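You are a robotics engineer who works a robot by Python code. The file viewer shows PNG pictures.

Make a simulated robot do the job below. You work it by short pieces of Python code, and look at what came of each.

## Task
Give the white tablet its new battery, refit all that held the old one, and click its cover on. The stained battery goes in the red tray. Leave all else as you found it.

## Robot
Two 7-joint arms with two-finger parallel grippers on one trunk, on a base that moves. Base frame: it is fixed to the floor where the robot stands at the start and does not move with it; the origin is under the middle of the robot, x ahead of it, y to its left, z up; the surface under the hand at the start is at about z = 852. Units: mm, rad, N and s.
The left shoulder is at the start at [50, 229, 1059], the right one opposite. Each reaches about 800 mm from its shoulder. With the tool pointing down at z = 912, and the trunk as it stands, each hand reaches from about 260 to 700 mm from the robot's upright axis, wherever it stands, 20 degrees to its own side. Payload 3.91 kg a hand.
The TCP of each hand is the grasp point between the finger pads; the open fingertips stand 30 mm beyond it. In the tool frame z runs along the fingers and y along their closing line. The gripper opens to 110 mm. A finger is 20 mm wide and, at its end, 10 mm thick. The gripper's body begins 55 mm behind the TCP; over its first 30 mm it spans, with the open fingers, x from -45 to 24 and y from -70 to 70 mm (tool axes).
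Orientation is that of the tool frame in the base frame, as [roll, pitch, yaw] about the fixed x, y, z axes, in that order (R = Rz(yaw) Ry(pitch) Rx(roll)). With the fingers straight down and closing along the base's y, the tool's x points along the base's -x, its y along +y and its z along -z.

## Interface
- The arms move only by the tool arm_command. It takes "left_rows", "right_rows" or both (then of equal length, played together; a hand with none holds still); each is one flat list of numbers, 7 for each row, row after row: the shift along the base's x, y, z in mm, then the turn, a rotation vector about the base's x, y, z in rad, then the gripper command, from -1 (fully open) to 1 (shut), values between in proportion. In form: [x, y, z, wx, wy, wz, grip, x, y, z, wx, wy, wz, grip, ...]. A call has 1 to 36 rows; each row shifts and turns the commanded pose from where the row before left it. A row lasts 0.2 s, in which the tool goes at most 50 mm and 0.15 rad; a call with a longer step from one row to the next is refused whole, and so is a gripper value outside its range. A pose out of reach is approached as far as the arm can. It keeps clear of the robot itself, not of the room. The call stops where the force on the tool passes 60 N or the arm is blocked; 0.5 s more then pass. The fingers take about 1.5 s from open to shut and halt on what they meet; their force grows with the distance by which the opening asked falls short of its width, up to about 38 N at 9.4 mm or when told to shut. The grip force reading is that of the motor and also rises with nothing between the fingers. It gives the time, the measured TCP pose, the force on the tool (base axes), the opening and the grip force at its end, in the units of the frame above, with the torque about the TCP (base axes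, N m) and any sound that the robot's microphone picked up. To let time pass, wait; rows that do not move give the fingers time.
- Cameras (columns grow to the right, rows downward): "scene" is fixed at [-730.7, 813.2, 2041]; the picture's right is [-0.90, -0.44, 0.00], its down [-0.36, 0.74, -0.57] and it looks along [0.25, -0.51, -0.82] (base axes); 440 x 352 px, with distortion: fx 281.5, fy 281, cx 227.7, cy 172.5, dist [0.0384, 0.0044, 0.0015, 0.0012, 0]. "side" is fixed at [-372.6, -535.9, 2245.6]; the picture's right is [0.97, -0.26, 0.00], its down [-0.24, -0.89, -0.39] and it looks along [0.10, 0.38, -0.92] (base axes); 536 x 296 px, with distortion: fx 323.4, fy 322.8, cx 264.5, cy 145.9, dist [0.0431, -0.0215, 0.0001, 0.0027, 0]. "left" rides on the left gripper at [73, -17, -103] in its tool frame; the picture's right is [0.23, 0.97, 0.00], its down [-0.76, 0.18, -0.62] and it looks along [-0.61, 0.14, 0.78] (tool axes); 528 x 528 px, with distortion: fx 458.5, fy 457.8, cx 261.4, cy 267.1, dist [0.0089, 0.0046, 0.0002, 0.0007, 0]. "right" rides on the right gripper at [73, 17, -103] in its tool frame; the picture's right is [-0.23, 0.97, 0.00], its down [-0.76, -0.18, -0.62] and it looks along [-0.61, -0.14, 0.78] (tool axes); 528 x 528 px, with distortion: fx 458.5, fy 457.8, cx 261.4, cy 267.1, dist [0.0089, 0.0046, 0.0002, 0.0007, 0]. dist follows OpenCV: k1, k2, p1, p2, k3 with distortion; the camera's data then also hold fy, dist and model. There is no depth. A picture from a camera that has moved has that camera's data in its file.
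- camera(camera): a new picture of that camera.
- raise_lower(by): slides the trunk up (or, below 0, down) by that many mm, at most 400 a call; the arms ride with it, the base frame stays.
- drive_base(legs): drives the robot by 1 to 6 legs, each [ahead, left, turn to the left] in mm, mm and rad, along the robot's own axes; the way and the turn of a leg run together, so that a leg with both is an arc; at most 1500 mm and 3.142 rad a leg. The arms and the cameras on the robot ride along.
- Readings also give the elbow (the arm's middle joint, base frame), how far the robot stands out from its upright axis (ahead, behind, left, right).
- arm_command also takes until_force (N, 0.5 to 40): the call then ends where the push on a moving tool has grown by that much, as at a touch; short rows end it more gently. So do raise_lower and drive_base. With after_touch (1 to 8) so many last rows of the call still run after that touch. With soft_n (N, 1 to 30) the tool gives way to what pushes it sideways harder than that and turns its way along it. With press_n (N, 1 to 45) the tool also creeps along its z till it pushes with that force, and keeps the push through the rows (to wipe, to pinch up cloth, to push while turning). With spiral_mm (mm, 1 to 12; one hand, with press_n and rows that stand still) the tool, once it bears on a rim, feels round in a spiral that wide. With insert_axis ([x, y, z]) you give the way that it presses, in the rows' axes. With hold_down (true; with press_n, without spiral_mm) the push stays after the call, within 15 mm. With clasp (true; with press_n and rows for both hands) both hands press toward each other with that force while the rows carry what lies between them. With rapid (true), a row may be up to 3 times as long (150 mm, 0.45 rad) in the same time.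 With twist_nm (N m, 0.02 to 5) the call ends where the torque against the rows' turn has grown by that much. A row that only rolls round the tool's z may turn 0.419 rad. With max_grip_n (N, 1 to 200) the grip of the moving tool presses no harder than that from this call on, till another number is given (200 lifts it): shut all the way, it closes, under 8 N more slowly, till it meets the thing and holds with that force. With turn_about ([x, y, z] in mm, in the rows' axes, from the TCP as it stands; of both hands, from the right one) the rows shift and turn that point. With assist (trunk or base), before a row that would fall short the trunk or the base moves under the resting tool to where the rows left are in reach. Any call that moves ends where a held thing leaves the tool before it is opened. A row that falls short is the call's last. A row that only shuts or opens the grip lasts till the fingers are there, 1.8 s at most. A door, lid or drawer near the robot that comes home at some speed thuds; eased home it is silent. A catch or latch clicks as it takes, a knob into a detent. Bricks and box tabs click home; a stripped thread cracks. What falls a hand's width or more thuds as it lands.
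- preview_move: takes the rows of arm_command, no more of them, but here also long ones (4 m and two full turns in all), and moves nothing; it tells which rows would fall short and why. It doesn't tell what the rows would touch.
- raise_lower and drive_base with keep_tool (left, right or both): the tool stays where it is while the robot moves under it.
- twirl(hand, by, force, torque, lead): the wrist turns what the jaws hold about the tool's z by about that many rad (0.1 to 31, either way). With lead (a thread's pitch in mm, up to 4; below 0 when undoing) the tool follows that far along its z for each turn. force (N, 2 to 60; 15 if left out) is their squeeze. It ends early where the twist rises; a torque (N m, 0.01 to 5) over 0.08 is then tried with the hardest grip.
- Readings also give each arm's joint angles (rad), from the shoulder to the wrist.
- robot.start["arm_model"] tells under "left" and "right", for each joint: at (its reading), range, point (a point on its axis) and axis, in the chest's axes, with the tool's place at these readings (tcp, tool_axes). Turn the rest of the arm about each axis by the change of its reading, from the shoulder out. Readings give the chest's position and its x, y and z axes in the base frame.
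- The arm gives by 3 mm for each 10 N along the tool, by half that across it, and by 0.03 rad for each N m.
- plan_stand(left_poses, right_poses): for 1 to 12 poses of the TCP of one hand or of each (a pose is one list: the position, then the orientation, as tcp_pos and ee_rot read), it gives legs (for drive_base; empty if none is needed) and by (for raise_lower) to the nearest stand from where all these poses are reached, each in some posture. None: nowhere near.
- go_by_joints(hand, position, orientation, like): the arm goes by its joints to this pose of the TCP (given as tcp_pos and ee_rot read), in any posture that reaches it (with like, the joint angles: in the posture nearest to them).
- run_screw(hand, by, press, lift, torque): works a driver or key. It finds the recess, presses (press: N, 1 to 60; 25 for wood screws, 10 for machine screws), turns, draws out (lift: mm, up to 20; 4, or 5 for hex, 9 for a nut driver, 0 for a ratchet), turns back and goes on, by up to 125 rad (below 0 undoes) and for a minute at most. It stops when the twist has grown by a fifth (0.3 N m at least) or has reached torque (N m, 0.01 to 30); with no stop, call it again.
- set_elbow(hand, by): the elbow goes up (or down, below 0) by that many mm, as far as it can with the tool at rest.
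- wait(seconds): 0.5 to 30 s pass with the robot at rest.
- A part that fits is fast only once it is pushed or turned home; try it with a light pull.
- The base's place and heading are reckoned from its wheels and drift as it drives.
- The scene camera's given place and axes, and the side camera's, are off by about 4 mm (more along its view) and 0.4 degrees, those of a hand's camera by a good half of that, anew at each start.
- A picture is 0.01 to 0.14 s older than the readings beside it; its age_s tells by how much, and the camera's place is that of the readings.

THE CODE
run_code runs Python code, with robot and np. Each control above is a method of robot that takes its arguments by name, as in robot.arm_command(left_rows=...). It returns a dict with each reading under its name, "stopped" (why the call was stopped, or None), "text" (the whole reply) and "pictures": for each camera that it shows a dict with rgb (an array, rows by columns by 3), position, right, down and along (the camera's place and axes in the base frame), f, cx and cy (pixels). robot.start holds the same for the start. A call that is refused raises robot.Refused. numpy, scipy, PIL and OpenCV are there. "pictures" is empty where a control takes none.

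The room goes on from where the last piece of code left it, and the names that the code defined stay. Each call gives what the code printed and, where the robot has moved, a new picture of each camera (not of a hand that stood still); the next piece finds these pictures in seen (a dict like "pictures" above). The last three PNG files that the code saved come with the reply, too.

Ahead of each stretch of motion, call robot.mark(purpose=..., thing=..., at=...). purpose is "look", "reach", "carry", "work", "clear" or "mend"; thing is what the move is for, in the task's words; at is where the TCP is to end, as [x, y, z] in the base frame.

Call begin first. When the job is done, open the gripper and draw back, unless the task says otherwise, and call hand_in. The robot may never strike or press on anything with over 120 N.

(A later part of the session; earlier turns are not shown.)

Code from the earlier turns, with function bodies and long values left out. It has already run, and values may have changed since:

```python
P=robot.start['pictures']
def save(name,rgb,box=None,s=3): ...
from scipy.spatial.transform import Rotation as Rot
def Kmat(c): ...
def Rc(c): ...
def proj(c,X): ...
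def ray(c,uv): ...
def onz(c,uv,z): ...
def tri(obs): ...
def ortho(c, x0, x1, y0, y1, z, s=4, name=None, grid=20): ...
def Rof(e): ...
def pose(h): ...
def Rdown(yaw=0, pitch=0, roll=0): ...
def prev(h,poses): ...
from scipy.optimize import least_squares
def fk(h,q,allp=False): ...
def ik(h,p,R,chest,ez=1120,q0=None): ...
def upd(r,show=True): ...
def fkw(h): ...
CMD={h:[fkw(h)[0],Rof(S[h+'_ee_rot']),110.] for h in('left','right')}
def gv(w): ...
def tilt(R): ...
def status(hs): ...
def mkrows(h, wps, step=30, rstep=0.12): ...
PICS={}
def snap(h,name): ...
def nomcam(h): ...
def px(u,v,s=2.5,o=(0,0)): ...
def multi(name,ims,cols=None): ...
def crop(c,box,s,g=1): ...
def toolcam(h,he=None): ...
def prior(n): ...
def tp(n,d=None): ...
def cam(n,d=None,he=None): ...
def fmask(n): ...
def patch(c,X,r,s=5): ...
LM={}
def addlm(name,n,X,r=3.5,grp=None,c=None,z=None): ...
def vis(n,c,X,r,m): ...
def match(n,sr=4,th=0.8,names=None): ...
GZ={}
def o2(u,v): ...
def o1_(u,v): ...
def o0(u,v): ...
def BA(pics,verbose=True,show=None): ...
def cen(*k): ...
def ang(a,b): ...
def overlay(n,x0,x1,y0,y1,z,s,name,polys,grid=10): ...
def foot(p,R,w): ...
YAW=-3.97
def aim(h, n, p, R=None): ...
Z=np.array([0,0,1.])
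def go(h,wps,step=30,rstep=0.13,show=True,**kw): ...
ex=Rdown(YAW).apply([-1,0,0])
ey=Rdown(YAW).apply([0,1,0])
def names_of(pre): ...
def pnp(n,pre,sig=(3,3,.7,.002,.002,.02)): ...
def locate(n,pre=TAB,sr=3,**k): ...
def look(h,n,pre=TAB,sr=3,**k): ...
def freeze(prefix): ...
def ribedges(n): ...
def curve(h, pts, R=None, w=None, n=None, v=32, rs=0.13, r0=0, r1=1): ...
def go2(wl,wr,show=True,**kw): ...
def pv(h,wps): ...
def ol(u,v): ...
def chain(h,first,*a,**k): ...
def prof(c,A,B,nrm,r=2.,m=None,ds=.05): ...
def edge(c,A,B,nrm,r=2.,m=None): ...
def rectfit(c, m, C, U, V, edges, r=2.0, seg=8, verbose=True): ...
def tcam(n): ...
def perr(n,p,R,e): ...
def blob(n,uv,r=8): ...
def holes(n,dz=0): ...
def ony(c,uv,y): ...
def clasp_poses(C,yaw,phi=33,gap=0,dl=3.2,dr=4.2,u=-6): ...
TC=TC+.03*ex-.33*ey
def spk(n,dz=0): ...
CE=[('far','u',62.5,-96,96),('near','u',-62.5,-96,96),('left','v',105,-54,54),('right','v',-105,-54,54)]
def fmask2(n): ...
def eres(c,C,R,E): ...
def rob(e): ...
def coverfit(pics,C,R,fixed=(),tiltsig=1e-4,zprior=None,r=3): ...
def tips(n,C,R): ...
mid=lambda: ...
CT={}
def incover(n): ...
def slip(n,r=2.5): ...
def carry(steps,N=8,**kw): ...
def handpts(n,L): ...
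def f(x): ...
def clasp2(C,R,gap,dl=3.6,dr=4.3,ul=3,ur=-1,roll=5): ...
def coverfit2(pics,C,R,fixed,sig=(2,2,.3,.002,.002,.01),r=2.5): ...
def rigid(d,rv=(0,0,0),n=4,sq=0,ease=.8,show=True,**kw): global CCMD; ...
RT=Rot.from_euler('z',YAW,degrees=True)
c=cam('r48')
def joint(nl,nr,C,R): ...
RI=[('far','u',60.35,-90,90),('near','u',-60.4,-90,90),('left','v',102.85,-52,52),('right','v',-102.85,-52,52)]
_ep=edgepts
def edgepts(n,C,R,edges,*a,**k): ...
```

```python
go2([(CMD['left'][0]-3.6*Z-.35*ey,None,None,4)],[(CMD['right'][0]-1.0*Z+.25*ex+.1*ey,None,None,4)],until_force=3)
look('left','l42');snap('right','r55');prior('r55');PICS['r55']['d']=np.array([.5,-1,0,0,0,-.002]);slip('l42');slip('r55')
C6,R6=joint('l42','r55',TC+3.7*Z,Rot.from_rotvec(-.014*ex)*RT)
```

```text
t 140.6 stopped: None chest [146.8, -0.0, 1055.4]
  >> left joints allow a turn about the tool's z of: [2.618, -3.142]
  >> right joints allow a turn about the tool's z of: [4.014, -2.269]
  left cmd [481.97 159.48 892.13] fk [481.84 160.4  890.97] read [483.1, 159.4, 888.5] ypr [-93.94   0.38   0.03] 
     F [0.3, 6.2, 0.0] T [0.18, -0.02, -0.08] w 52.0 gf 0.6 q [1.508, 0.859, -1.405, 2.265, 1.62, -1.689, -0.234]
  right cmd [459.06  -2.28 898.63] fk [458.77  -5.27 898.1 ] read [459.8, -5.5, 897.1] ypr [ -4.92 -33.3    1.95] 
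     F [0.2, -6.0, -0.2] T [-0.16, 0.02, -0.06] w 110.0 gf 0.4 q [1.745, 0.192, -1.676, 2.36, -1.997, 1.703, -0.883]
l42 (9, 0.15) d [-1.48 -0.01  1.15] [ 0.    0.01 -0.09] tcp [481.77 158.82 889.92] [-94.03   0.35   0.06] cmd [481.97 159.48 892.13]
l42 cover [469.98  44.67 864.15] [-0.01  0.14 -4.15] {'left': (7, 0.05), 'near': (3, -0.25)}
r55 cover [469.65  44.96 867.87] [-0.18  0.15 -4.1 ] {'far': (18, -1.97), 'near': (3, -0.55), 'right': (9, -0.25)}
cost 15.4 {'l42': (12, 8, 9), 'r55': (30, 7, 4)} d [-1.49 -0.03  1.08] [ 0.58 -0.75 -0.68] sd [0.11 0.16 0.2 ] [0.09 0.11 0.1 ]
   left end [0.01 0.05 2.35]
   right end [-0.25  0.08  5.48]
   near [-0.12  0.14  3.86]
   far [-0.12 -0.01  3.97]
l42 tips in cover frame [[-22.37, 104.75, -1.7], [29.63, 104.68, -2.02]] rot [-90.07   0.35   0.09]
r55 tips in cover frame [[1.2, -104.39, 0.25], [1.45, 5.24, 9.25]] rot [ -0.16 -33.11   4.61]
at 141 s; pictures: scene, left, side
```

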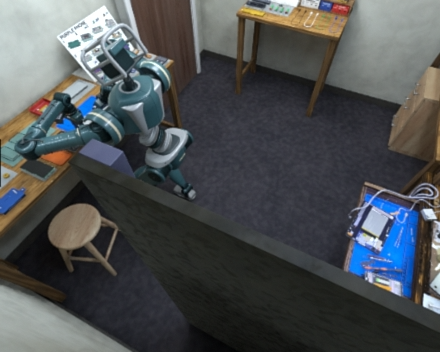

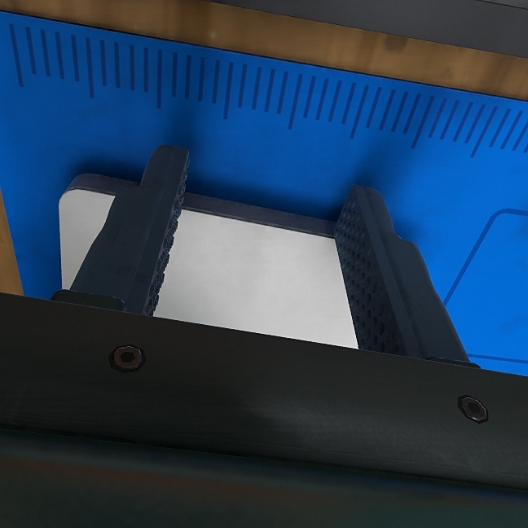

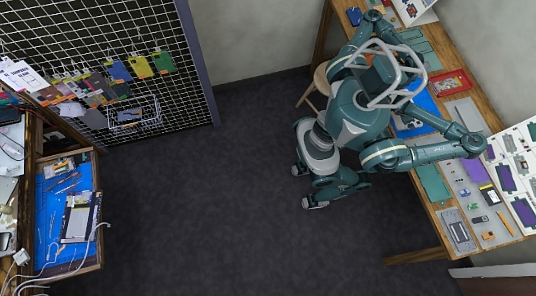

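```python
robot.mark(purpose='clear',thing='tablet cover',at=[459,-10,897])
L0,R0p=CMD['left'][0].copy(),CMD['right'][0].copy()
go2([(L0-.8*Z+.4*ey,None,None,1),(L0-.8*Z+2.6*ey,None,None,3),(L0-.8*Z+6*ey,None,None,1)],[(R0p-.4*ey,None,None,1),(R0p-2.8*ey,None,None,3),(R0p-7*ey,None,None,1)])
look('left','l43');snap('right','r56');prior('r56');match('r56',5,.7,names_of(('tabfar',)));PICS['r56']['d']=pnp('r56',('tabfar',),sig=(.9,1.2,.8,.002,.002,.003))
C7,R7=coverfit2(['l43'],TC+1.1*Z,RT,('l43',),sig=(2,2,.05,.001,.001,.01))
multi('a.png',[crop(PICS[n],(50,160,210,250),7,.6) for n in('l42','l43')]+[crop(PICS[n],(0,0,160,90),7,.6) for n in('r55','r56')],2)
```

```text
t 142.1 stopped: None chest [147.8, -0.1, 1052.4]
  >> left joints allow a turn about the tool's z of: [2.618, -3.142]
  >> right joints allow a turn about the tool's z of: [4.014, -2.269]
  left cmd [482.39 165.47 891.33] fk [482.64 164.56 890.01] read [481.5, 164.7, 890.1] ypr [-93.94   0.39  -0.2 ] 
     F [-0.7, -0.3, 0.4] T [0.04, 0.01, 0.01] w 51.9 gf 0.0 q [1.531, 0.88, -1.422, 2.269, 1.634, -1.674, -0.25]
  right cmd [458.58  -9.26 898.63] fk [458.88 -10.04 898.19] read [458.4, -9.6, 898.3] ypr [ -5.26 -33.33   2.29] 
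     F [0.4, -0.3, -1.1] T [0.0, -0.01, 0.04] w 110.0 gf 0.0 q [1.751, 0.211, -1.669, 2.379, -1.993, 1.702, -0.878]
l43 (9, 0.15) d [ 0.17 -0.89  0.4 ] [-0.01  0.03 -0.15] tcp [481.98 163.04 889.95] [-94.05   0.34  -0.32] cmd [482.39 165.47 891.33]
cover [469.63  43.97 862.79] [ 0.    0.   -3.89] offset u -0.33 v -0.72 yaw 0.08
  l43 [ 0.17 -0.89  0.4 ] [-0.01  0.03 -0.15] {'left': (8, -0.0), 'near': (3, -0.02)}
at 142 s; pictures: scene, right, left, side
```

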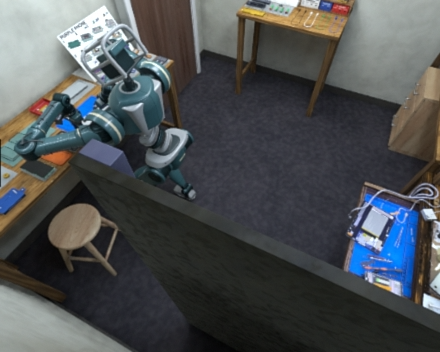

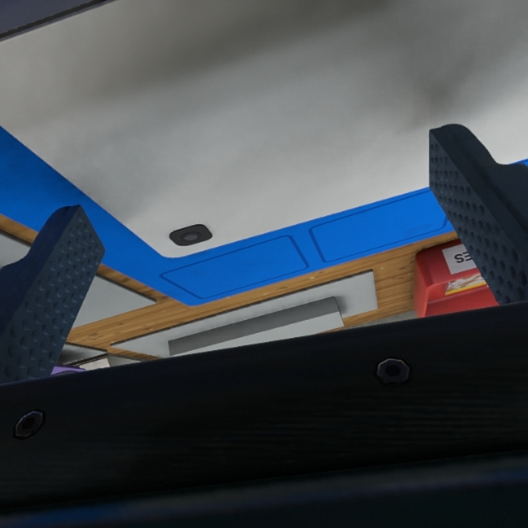

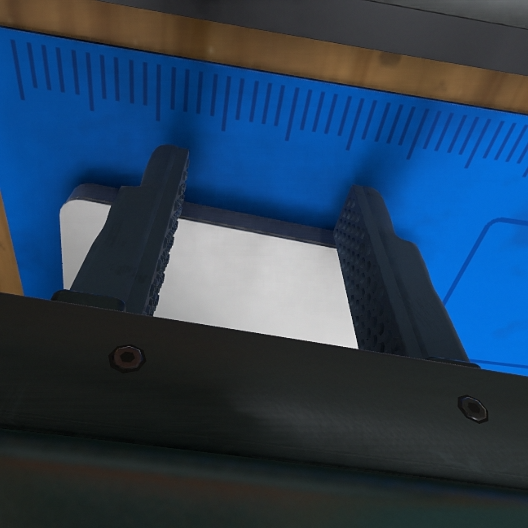

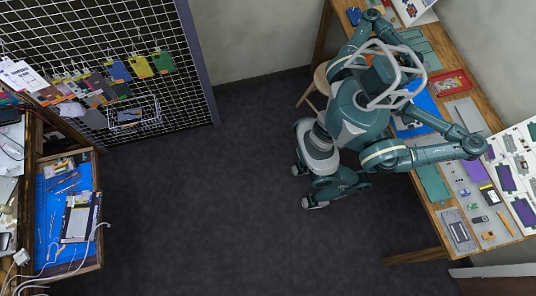

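```python
multi('seam.png',[crop(PICS[n],(50,160,150,240),7,.6) for n in('l42','l43')]+[crop(PICS[n],(0,0,100,70),7,.6) for n in('r55','r56')],2)
multi('seam2.png',[crop(PICS[n],(180,185,340,260),8,.6) for n in('l41','l43')],1)
for zz in(1.1,2.1,2.8): coverfit2(['l43'],TC+zz*Z,RT,('l43',),sig=(2,2,.05,.001,.001,.01))
```

```text
cover [469.63  43.97 862.79] [ 0.    0.   -3.89] offset u -0.33 v -0.72 yaw 0.08
  l43 [ 0.17 -0.89  0.4 ] [-0.01  0.03 -0.15] {'left': (8, -0.0), 'near': (3, -0.02)}
cover [469.96  44.62 863.79] [ 0.   -0.   -3.94] offset u -0.04 v -0.05 yaw 0.03
  l43 [ 0.17 -0.89  0.4 ] [-0.01  0.03 -0.15] {'left': (8, -0.0), 'near': (3, -0.0)}
cover [470.28  45.08 864.49] [-0.    0.   -3.93] offset u 0.24 v 0.42 yaw 0.04
  l43 [ 0.17 -0.89  0.4 ] [-0.01  0.03 -0.15] {'left': (8, 0.0), 'near': (3, -0.02)}
at 142 s; pictures: seam.png, seam2.png
```

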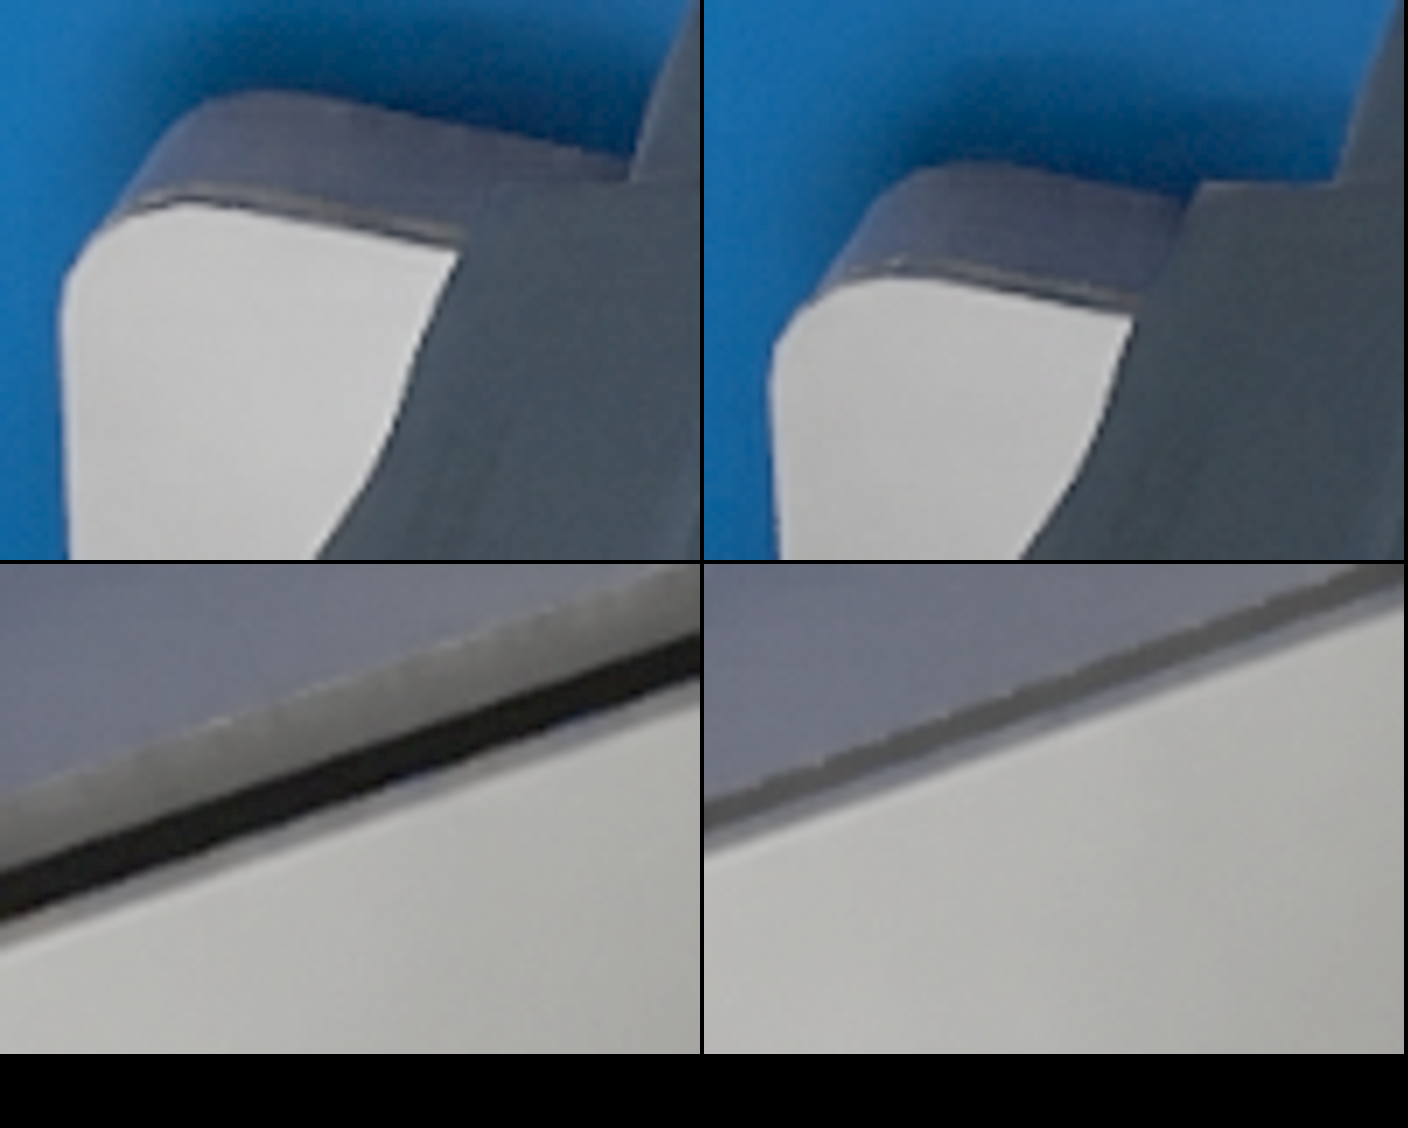

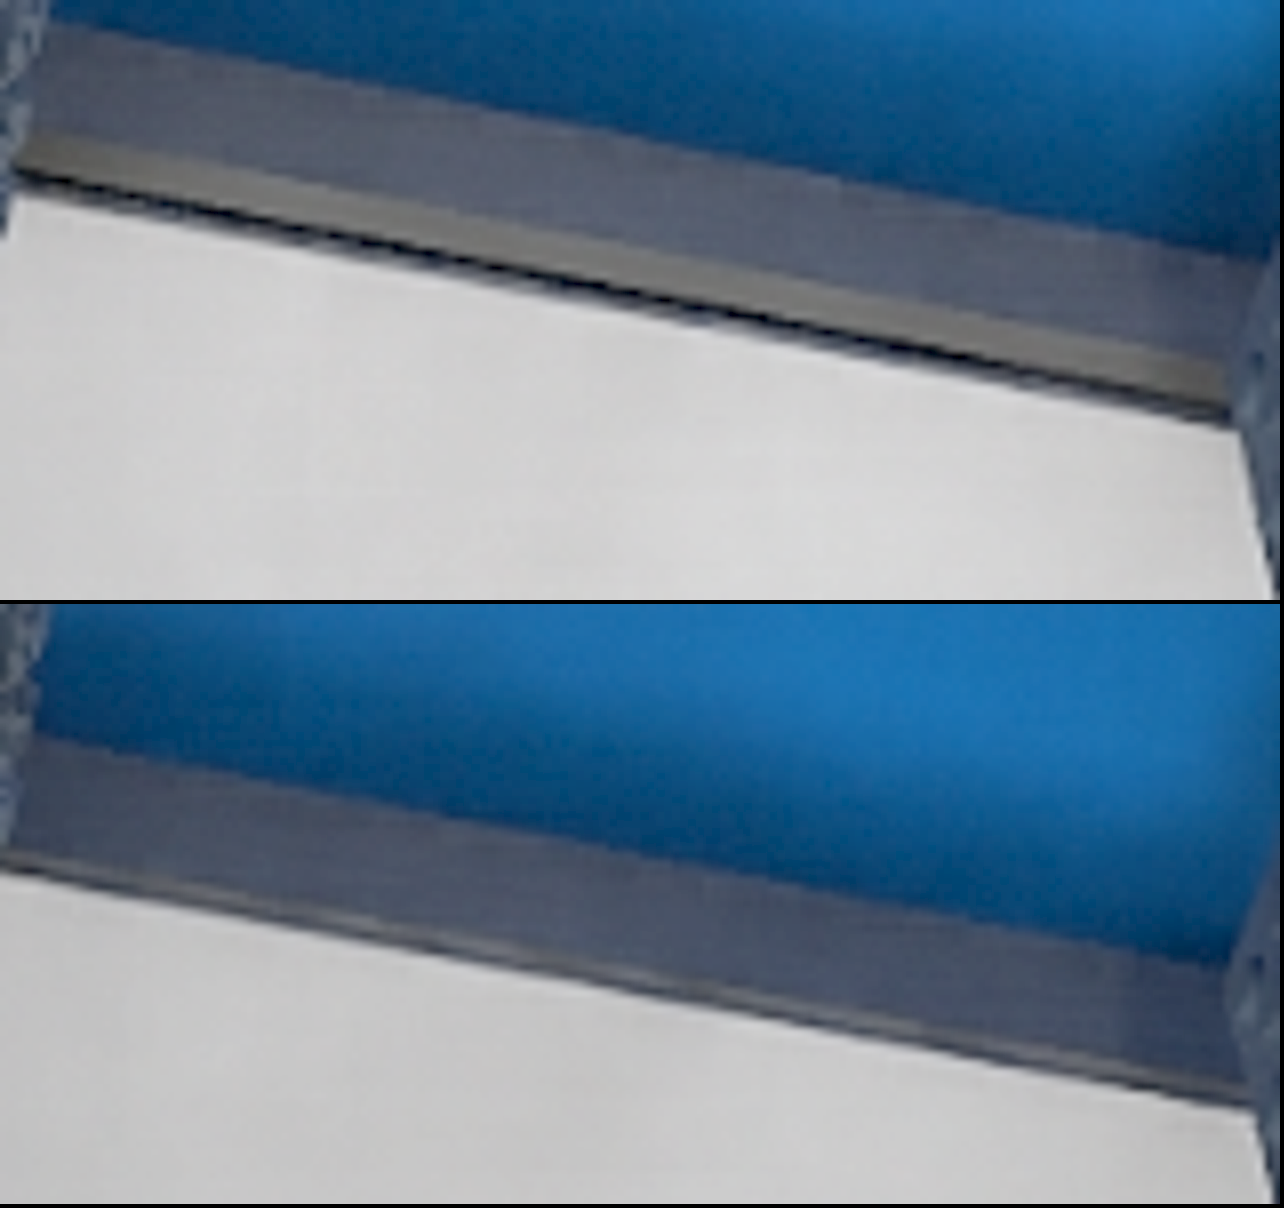

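```python
pc,Rcm=aim('left','l43',TC+(2.1+30+3)*Z,Rdown(YAW-90))
robot.mark(purpose='reach',thing='tablet cover',at=list(TC+32*Z))
wl=chain('left',[(CMD['left'][0]+14*Z,None,None,1)],[pc+85*ey+14*Z,pc+8*ey+12*Z,pc],Rcm,n=7)
wr=chain('right',[(CMD['right'][0]+[0,-8,9],None,None,1)],[[425,-115,912]],n=4)
print(pv('right',wr))
go2(wl,wr)
snap('right','r57');prior('r57')
robot.mark(purpose='work',thing='tablet cover',at=list(TC+31*Z))
go('left',[(None,None,None,7)],press_n=20)
snap('right','r58');prior('r58')
multi('seam3.png',[crop(PICS[n],(150,0,528,260),3,.7) for n in('r57','r58')],1)
```

```text
right hand would fall short: row 3, 4, 5 (row 3: joint 4 at its end (1 is at the shoulder); short by 19.0 mm and 0.0 rad; the last pose is in reach with the trunk moved by -150.0 mm; with assist the robot looks for a place from which the rows are in reach)
t 143.1 stopped: None chest [147.8, -0.0, 1052.4]
  >> right hand out of reach, approached as far as the arm can: row 3 (row 3: joint 4 at its end (1 is at the shoulder); short by 20.0 mm and 0.0 rad)
  >> left joints allow a turn about the tool's z of: [2.793, -3.142]
  >> right joints allow a turn about the tool's z of: [4.014, -2.269]
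  left cmd [470.41  47.1  898.17] fk [476.97 138.15 909.37] read [476.5, 136.8, 909.1] ypr [-93.94   0.39  -0.15] 
     F [0.3, -0.1, -0.6] T [0.0, -0.02, -0.01] w 51.9 gf 0.1 q [1.571, 0.778, -1.393, 2.253, 1.691, -1.707, -0.157]
  right cmd [ 425. -115.  912.] fk [448.15 -48.35 908.08] read [448.1, -49.2, 908.7] ypr [ -5.13 -33.21   2.38] 
     F [0.9, 0.0, 0.0] T [-0.01, 0.03, 0.0] w 110.0 gf 0.0 q [1.773, 0.34, -1.642, 2.51, -1.962, 1.712, -0.881]
t 144.6 stopped: None chest [146.4, -1.7, 1052.2]
  >> left joints allow a turn about the tool's z of: [2.793, -3.142]
  >> heard: snap
  left cmd [476.74 136.13 891.94] fk [476.74 136.13 891.94] read [476.9, 136.6, 891.7] ypr [-93.94  -0.02  -0.23] 
     F [0.3, 0.4, 20.1] T [0.05, 0.11, -0.04] w 51.8 gf 0.0 q [1.531, 0.784, -1.417, 2.262, 1.632, -1.679, -0.162]
     left_mean force [-0.69, 0.79, 9.14]
at 145 s; pictures: scene, right, left, side, seam3.png
```

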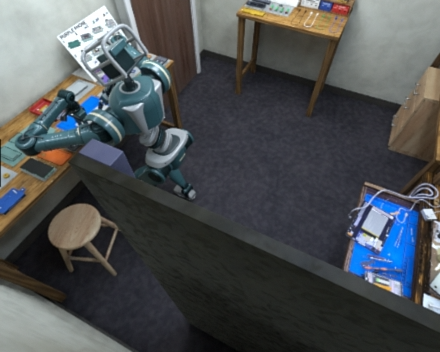

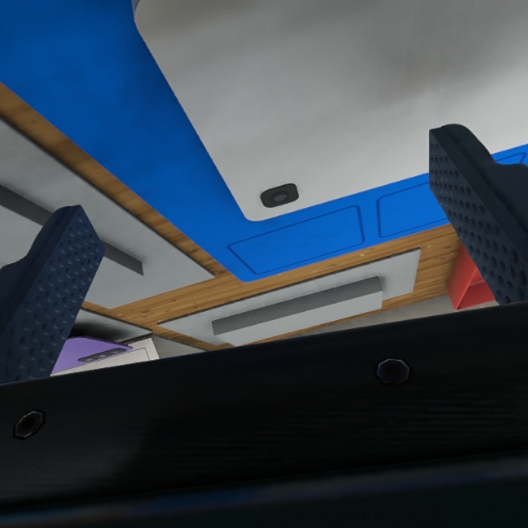

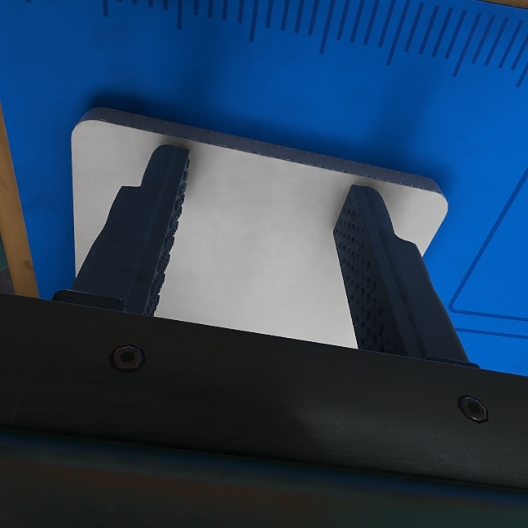

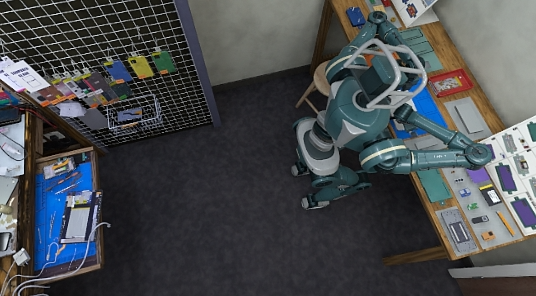

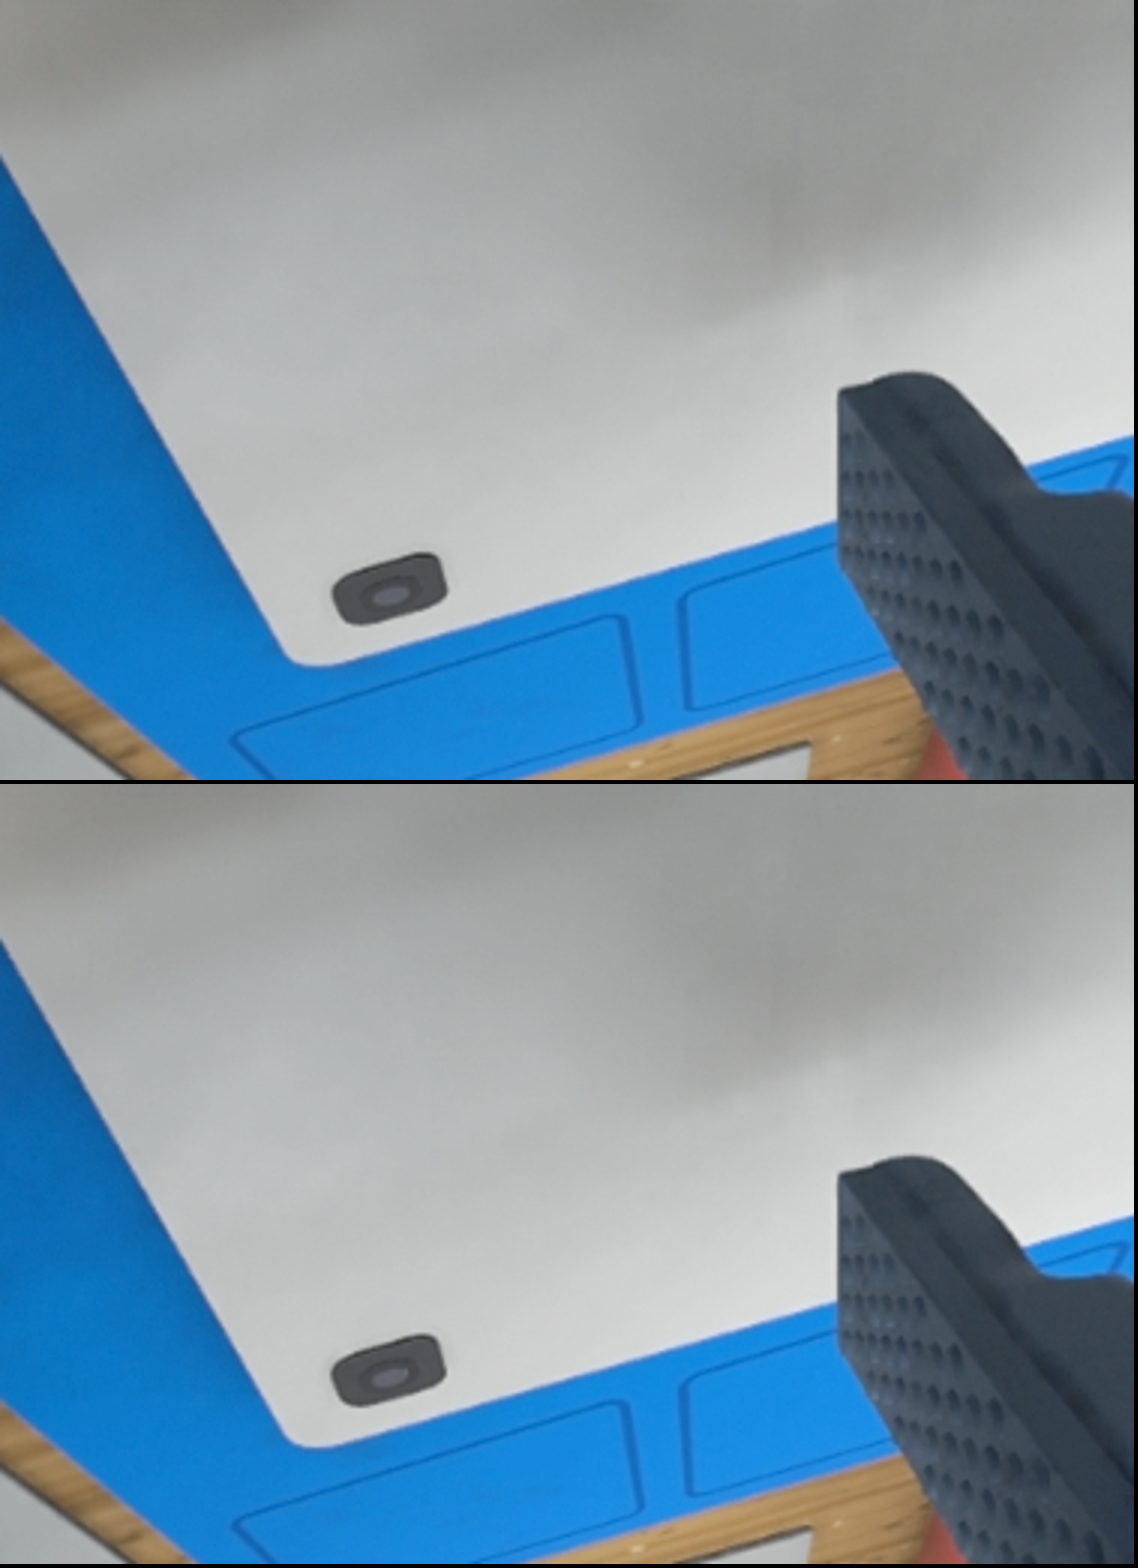

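```python
CMD['right'][0]=fkw('right')[0]+np.array([0,1,.5])
look('left','l44')
for n in('r57','r58'):
    PICS[n]['d']=np.array([.5,-.7,-.3,0,0,-.002]);print(match(n,5,.7,names_of(('tabfar',))));PICS[n]['d']=pnp(n,('tabfar',),sig=(.9,1.2,.8,.002,.002,.003))
def eshow(n,zz,c=None):
    E=edgepts(n,TC+zz*Z,RT,CE,3);e=eres(c or cam(n),TC+zz*Z,RT,E);print(n,zz,{k:np.round([b for a,b in zip(E,e) if a[0]==k],2)[::3].tolist() for k in sorted({a[0] for a in E})})
eshow('l43',1.0);eshow('l44',1.0);eshow('r56',1.0);eshow('r57',1.0);eshow('r58',1.0,cam('r57'))
multi('seam4.png',[crop(PICS[n],(115,0,175,50),11,.6) for n in('r57','r58')]+[crop(PICS['l44'],(60,95,120,145),11,.6),crop(PICS['l44'],(400,165,460,215),11,.6)],2)
```

```text
l44 (5, 0.08) d [-0.44 -1.26  1.06] [ 0.02  0.   -0.1 ] tcp [476.52 136.14 892.28] [-94.11  -0.02  -0.26] cmd [476.74 136.13 891.94]
5
5
l43 1.0 {'left': [-0.8, -0.8, -0.8], 'near': [-0.45]}
l44 1.0 {'far': [-0.1], 'left': [-0.2, -0.2, -0.15, -0.15], 'near': [0.05, 0.1]}
r56 1.0 {'far': [2.65, 2.65, 2.65, 2.6, 2.6, 2.6], 'near': [0.9], 'right': [-0.8, -0.75, -0.75, -0.75, -0.7]}
r57 1.0 {'far': [2.6, 2.6, 2.55, 2.5], 'right': [-0.1, -0.1, -0.1, -0.1, -0.05, -0.05]}
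r58 1.0 {'far': [1.95, 1.79, 1.72, 1.5], 'right': [-0.07, -0.07, -0.02, -0.02, 0.04, 0.09]}
at 145 s; pictures: seam4.png
```

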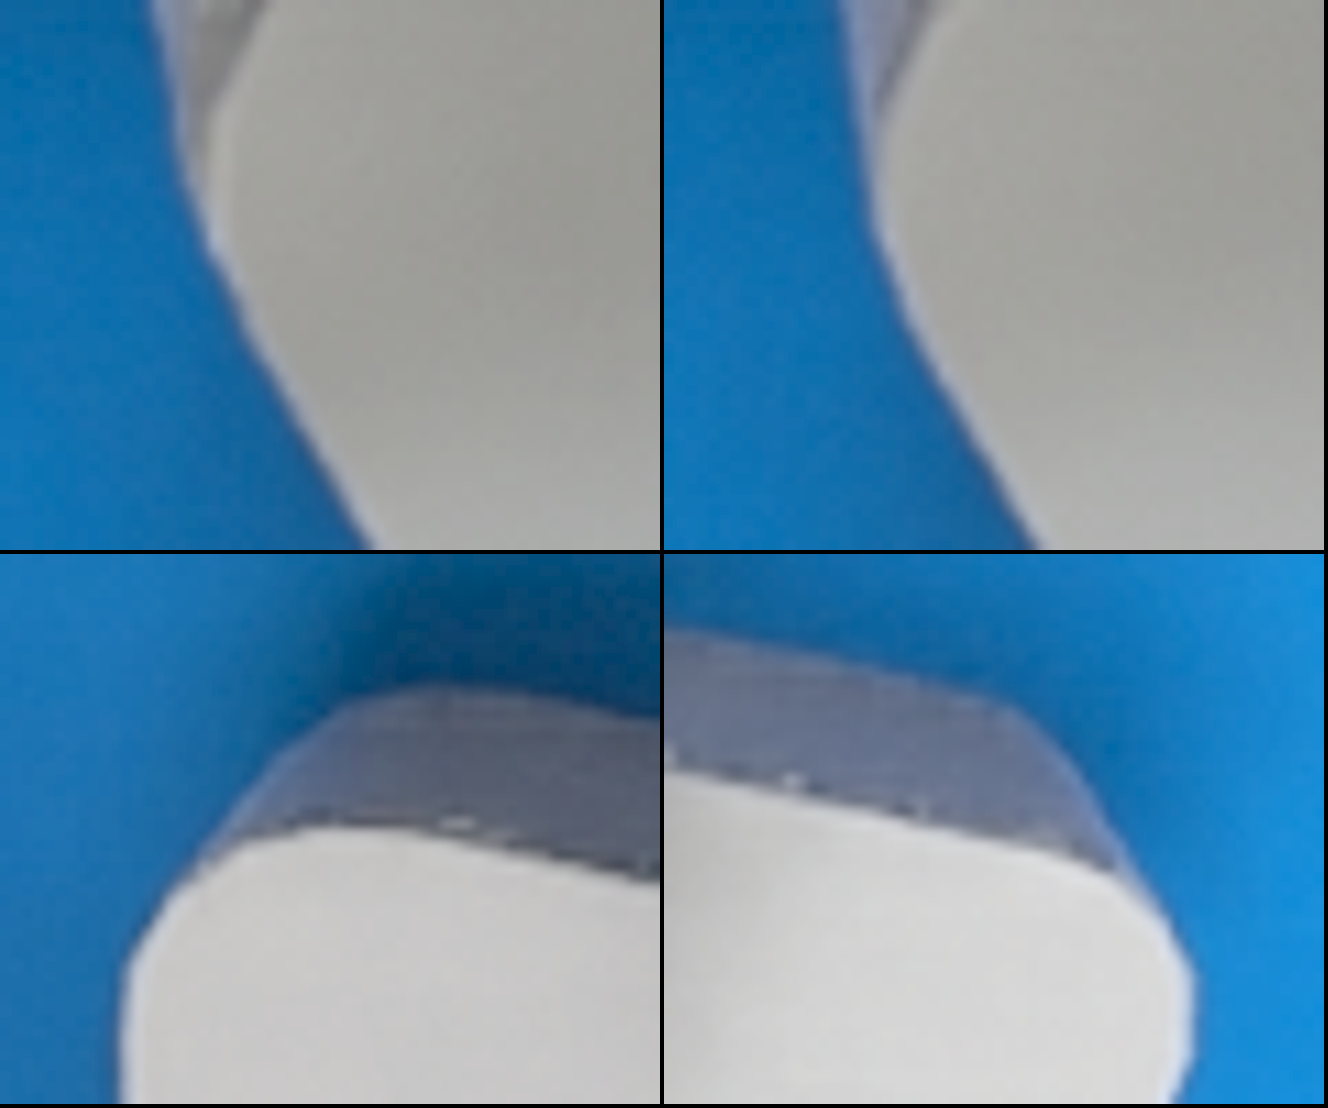

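```python
Rp=RT*Rdown(0,-33,0);pp=TC-88*ey+(1.8+3)*Z-Rp.apply([10,0,30])+np.array([0,1,.8])
wr=curve('right',[pp+8*Z,pp],Rp,0,n=7)
t=pv('right',wr+[(pp-12*Z,)]);print(t)
if t.startswith('every'):
    robot.mark(purpose='reach',thing='tablet cover',at=list(pp))
    CMD['left'][0]=CMD['left'][0]-5*Z
    go2([(CMD['left'][0]+20*Z,None,None,3)],wr,max_grip_n=200)
    look('left','l45');eshow('l45',1.0)
    robot.mark(purpose='work',thing='tablet cover',at=list(pp-4*Z))
    go('right',[(None,None,None,6)],press_n=20,insert_axis=[0,0,-1])
    n='r59';snap('right',n);prior(n);PICS[n]['d']=np.array([.5,-.7,-.3,0,0,-.002]);print(match(n,6,.7,names_of(('tabfar',))));PICS[n]['d']=pnp(n,('tabfar',),sig=(.9,1.2,.8,.002,.002,.003));eshow(n,1.0)
```

```text
every row is in reach
t 146.4 stopped: None chest [146.5, -0.2, 1052.7]
  >> left joints allow a turn about the tool's z of: [2.793, -3.142]
  >> right joints allow a turn about the tool's z of: [4.014, -2.269]
  left cmd [476.74 136.13 906.94] fk [476.06 138.02 904.66] read [476.8, 138.6, 905.3] ypr [-94.06   0.34  -0.26] 
     F [0.2, -0.5, 0.4] T [0.02, 0.02, 0.03] w 51.7 gf 0.1 q [1.555, 0.78, -1.395, 2.255, 1.674, -1.702, -0.159]
  right cmd [455.98 -41.57 897.9 ] fk [457.2  -40.53 898.19] read [458.0, -41.4, 897.8] ypr [ -4.68 -32.81  -2.37] 
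     F [0.0, 0.6, -0.1] T [0.0, 0.0, 0.03] w 0.0 gf 29.4 q [1.772, 0.276, -1.686, 2.428, -1.951, 1.73, -0.934]
l45 (6, 0.13) d [-0.71 -1.81  0.1 ] [-0.    0.01 -0.02] tcp [476.48 136.63 904.41] [-94.06   0.33  -0.24] cmd [476.74 136.13 906.94]
l45 1.0 {'far': [0.05], 'left': [-0.35, -0.25, -0.3, -0.25, -0.25, -0.2], 'near': [0.05, 0.1]}
t 147.7 stopped: None chest [145.6, -0.3, 1052.9]
  >> right joints allow a turn about the tool's z of: [4.014, -2.269]
  right cmd [456.33 -40.27 893.25] fk [456.63 -40.27 893.35] read [457.7, -41.1, 892.9] ypr [ -4.75 -33.79  -2.33] 
     F [-0.6, -2.5, 19.7] T [-0.11, -0.13, -0.04] w 0.0 gf 29.3 q [1.761, 0.267, -1.707, 2.433, -1.986, 1.735, -0.916]
     right_mean force [-0.22, -1.81, 14.9]
3
r59 1.0 {'far': [0.05, -0.05, -0.05, -0.1, -0.25], 'right': [-0.4, -0.4, -0.35, -0.35]}
at 148 s; pictures: scene, right, left, side
```

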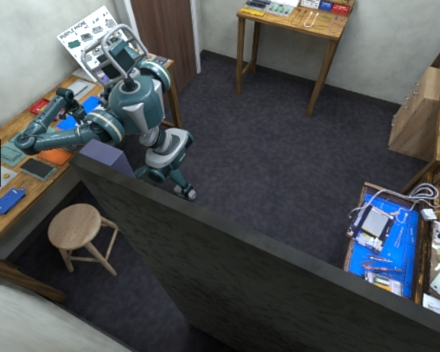

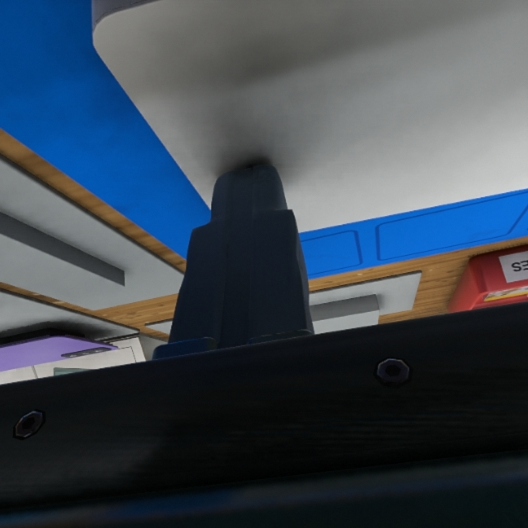

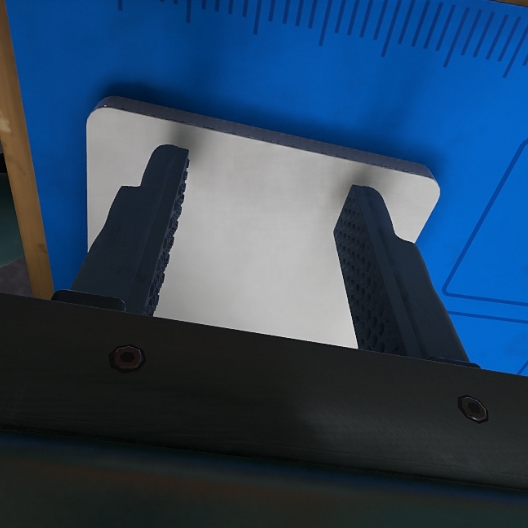

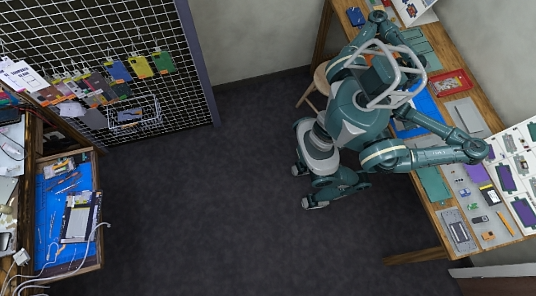

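```python
look('left','l46');eshow('l46',1.0)
robot.mark(purpose='clear',thing='tablet cover',at=list(pp+5*Z))
CMD['right'][0]=CMD['right'][0]-6*Z
go('right',[(CMD['right'][0]+13*Z,None,None,3)])
def rcheck(n):
    snap('right',n);prior(n);PICS[n]['d']=np.array([.5,-.7,-.3,0,0,-.002]);print(match(n,6,.7,names_of(('tabfar',))));PICS[n]['d']=pnp(n,('tabfar',),sig=(.9,1.2,.8,.002,.002,.003));eshow(n,1.0)
rcheck('r60');look('left','l47');eshow('l47',1.0)
multi('seam5.png',[crop(PICS[n],(80,0,170,50),8,.6) for n in('r59','r60')]+[crop(PICS[n],(80,85,170,135),8,.6) for n in('l46','l47')],2)
```

```text
l46 (6, 0.14) d [-0.14 -1.38  0.37] [ 0.01 -0.01 -0.11] tcp [475.77 136.59 904.33] [-94.09   0.34  -0.2 ] cmd [476.74 136.13 906.94]
l46 1.0 {'far': [0.05], 'left': [-0.35, -0.25, -0.25, -0.25, -0.2, -0.15], 'near': [-0.05, 0.0]}
t 148.8 stopped: None chest [147.6, 0.1, 1052.7]
  >> right joints allow a turn about the tool's z of: [4.014, -2.094]
  right cmd [456.33 -40.27 900.25] fk [457.84 -40.03 898.8 ] read [459.2, -41.0, 897.3] ypr [ -4.65 -33.11  -2.23] 
     F [-0.2, 1.0, -0.3] T [0.0, 0.0, 0.01] w 0.0 gf 29.5 q [1.772, 0.276, -1.684, 2.431, -1.953, 1.731, -0.93]
3
r60 1.0 {'far': [0.15, 0.05, 0.1, -0.05, -0.2], 'right': [-0.0, 0.05, 0.05, 0.05]}
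l47 (6, 0.1) d [-0.06 -1.03  1.32] [ 0.03 -0.02 -0.02] tcp [476.57 136.64 904.58] [-94.06   0.34  -0.26] cmd [476.74 136.13 906.94]
l47 1.0 {'far': [0.05], 'left': [-0.3, -0.2, -0.2, -0.2, -0.15, -0.1], 'near': [0.1, 0.1]}
at 149 s; pictures: scene, right, side, seam5.png
```

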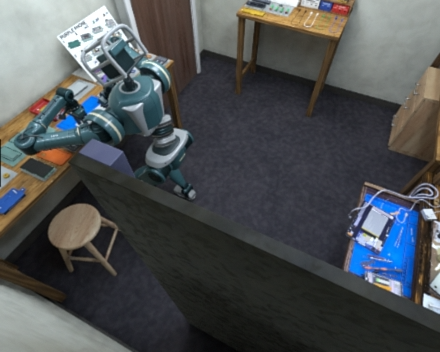

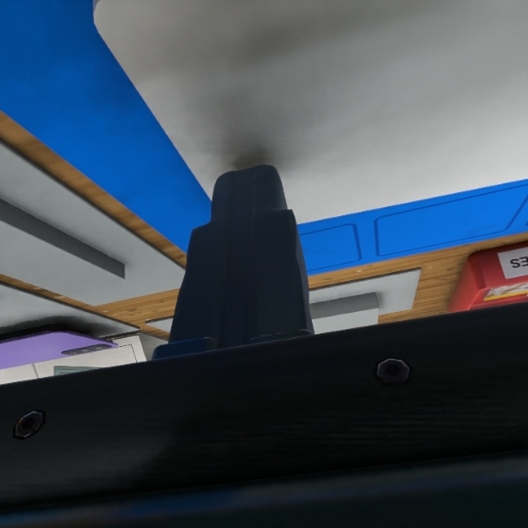

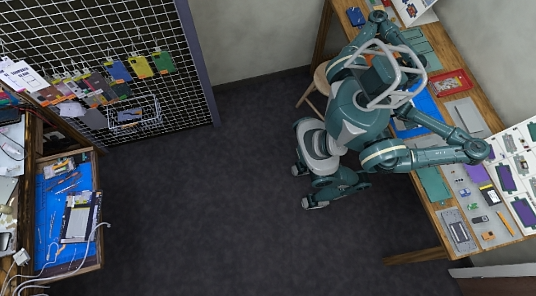

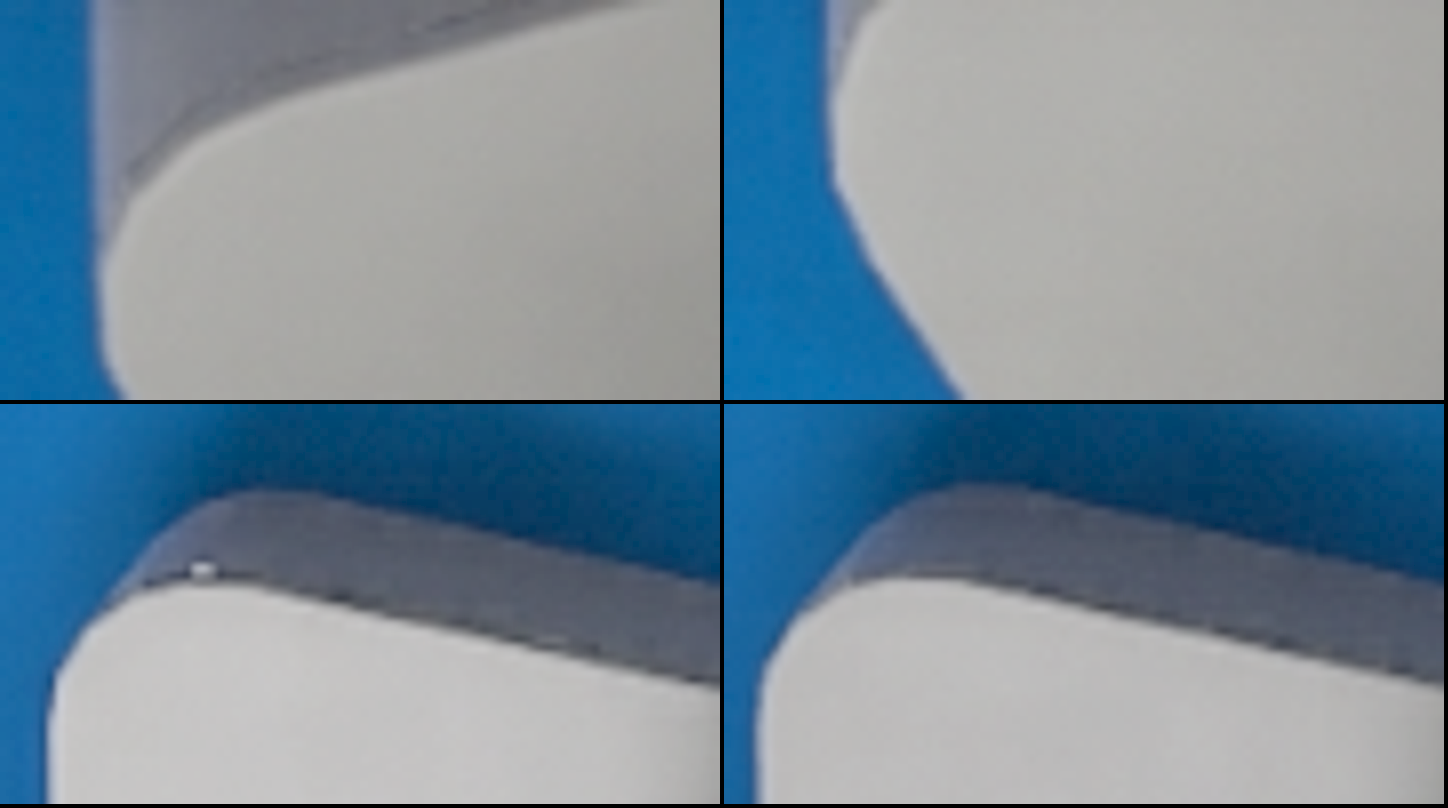

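```python
wr=curve('right',[[452,-45,930],[420,-50,1020]],Rdown(0),110,n=7)
wl=curve('left',[[474,165,945],[465,250,1005]],None,110,n=7)
t=pv('right',wr),pv('left',wl);print(t)
if all(x.startswith('every') for x in t):
    robot.mark(purpose='clear',thing='white tablet',at=[420,-50,1020])
    go2(wl,wr)
    sd=robot.camera(camera='side')['pictures']['side']
    multi('end.png',[crop(c,(340,0,536,270),3) for c in(P['side'],sd)])
    snap('right','r61');snap('left','l48');multi('end2.png',[crop(PICS[n],(0,0,528,340),2) for n in('r61','l48')],1)
```

```text
('every row is in reach', 'every row is in reach')
t 150.6 stopped: None chest [147.0, 0.0, 1061.0]
  >> left joints allow a turn about the tool's z of: [2.443, -3.491]
  >> right joints allow a turn about the tool's z of: [5.061, -1.745]
  left cmd [ 465.  250. 1005.] fk [ 463.25  251.89 1002.01] read [464.1, 251.4, 1004.1] ypr [-94.     0.05  -0.23] 
     F [-0.1, -0.2, -1.3] T [0.05, 0.0, 0.0] w 109.9 gf 0.0 q [1.679, 1.148, -1.178, 2.255, 1.934, -1.913, -0.463]
  right cmd [ 420.  -50. 1020.] fk [ 420.53  -49.78 1016.8 ] read [421.5, -51.7, 1019.1] ypr [0.03 0.17 0.15] 
     F [0.0, -0.1, 0.3] T [-0.01, -0.04, 0.01] w 109.9 gf 0.0 q [1.831, 0.422, -1.269, 2.164, -1.134, 1.759, -1.319]
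at 151 s; pictures: scene, right, left, side, end.png, end2.png
```

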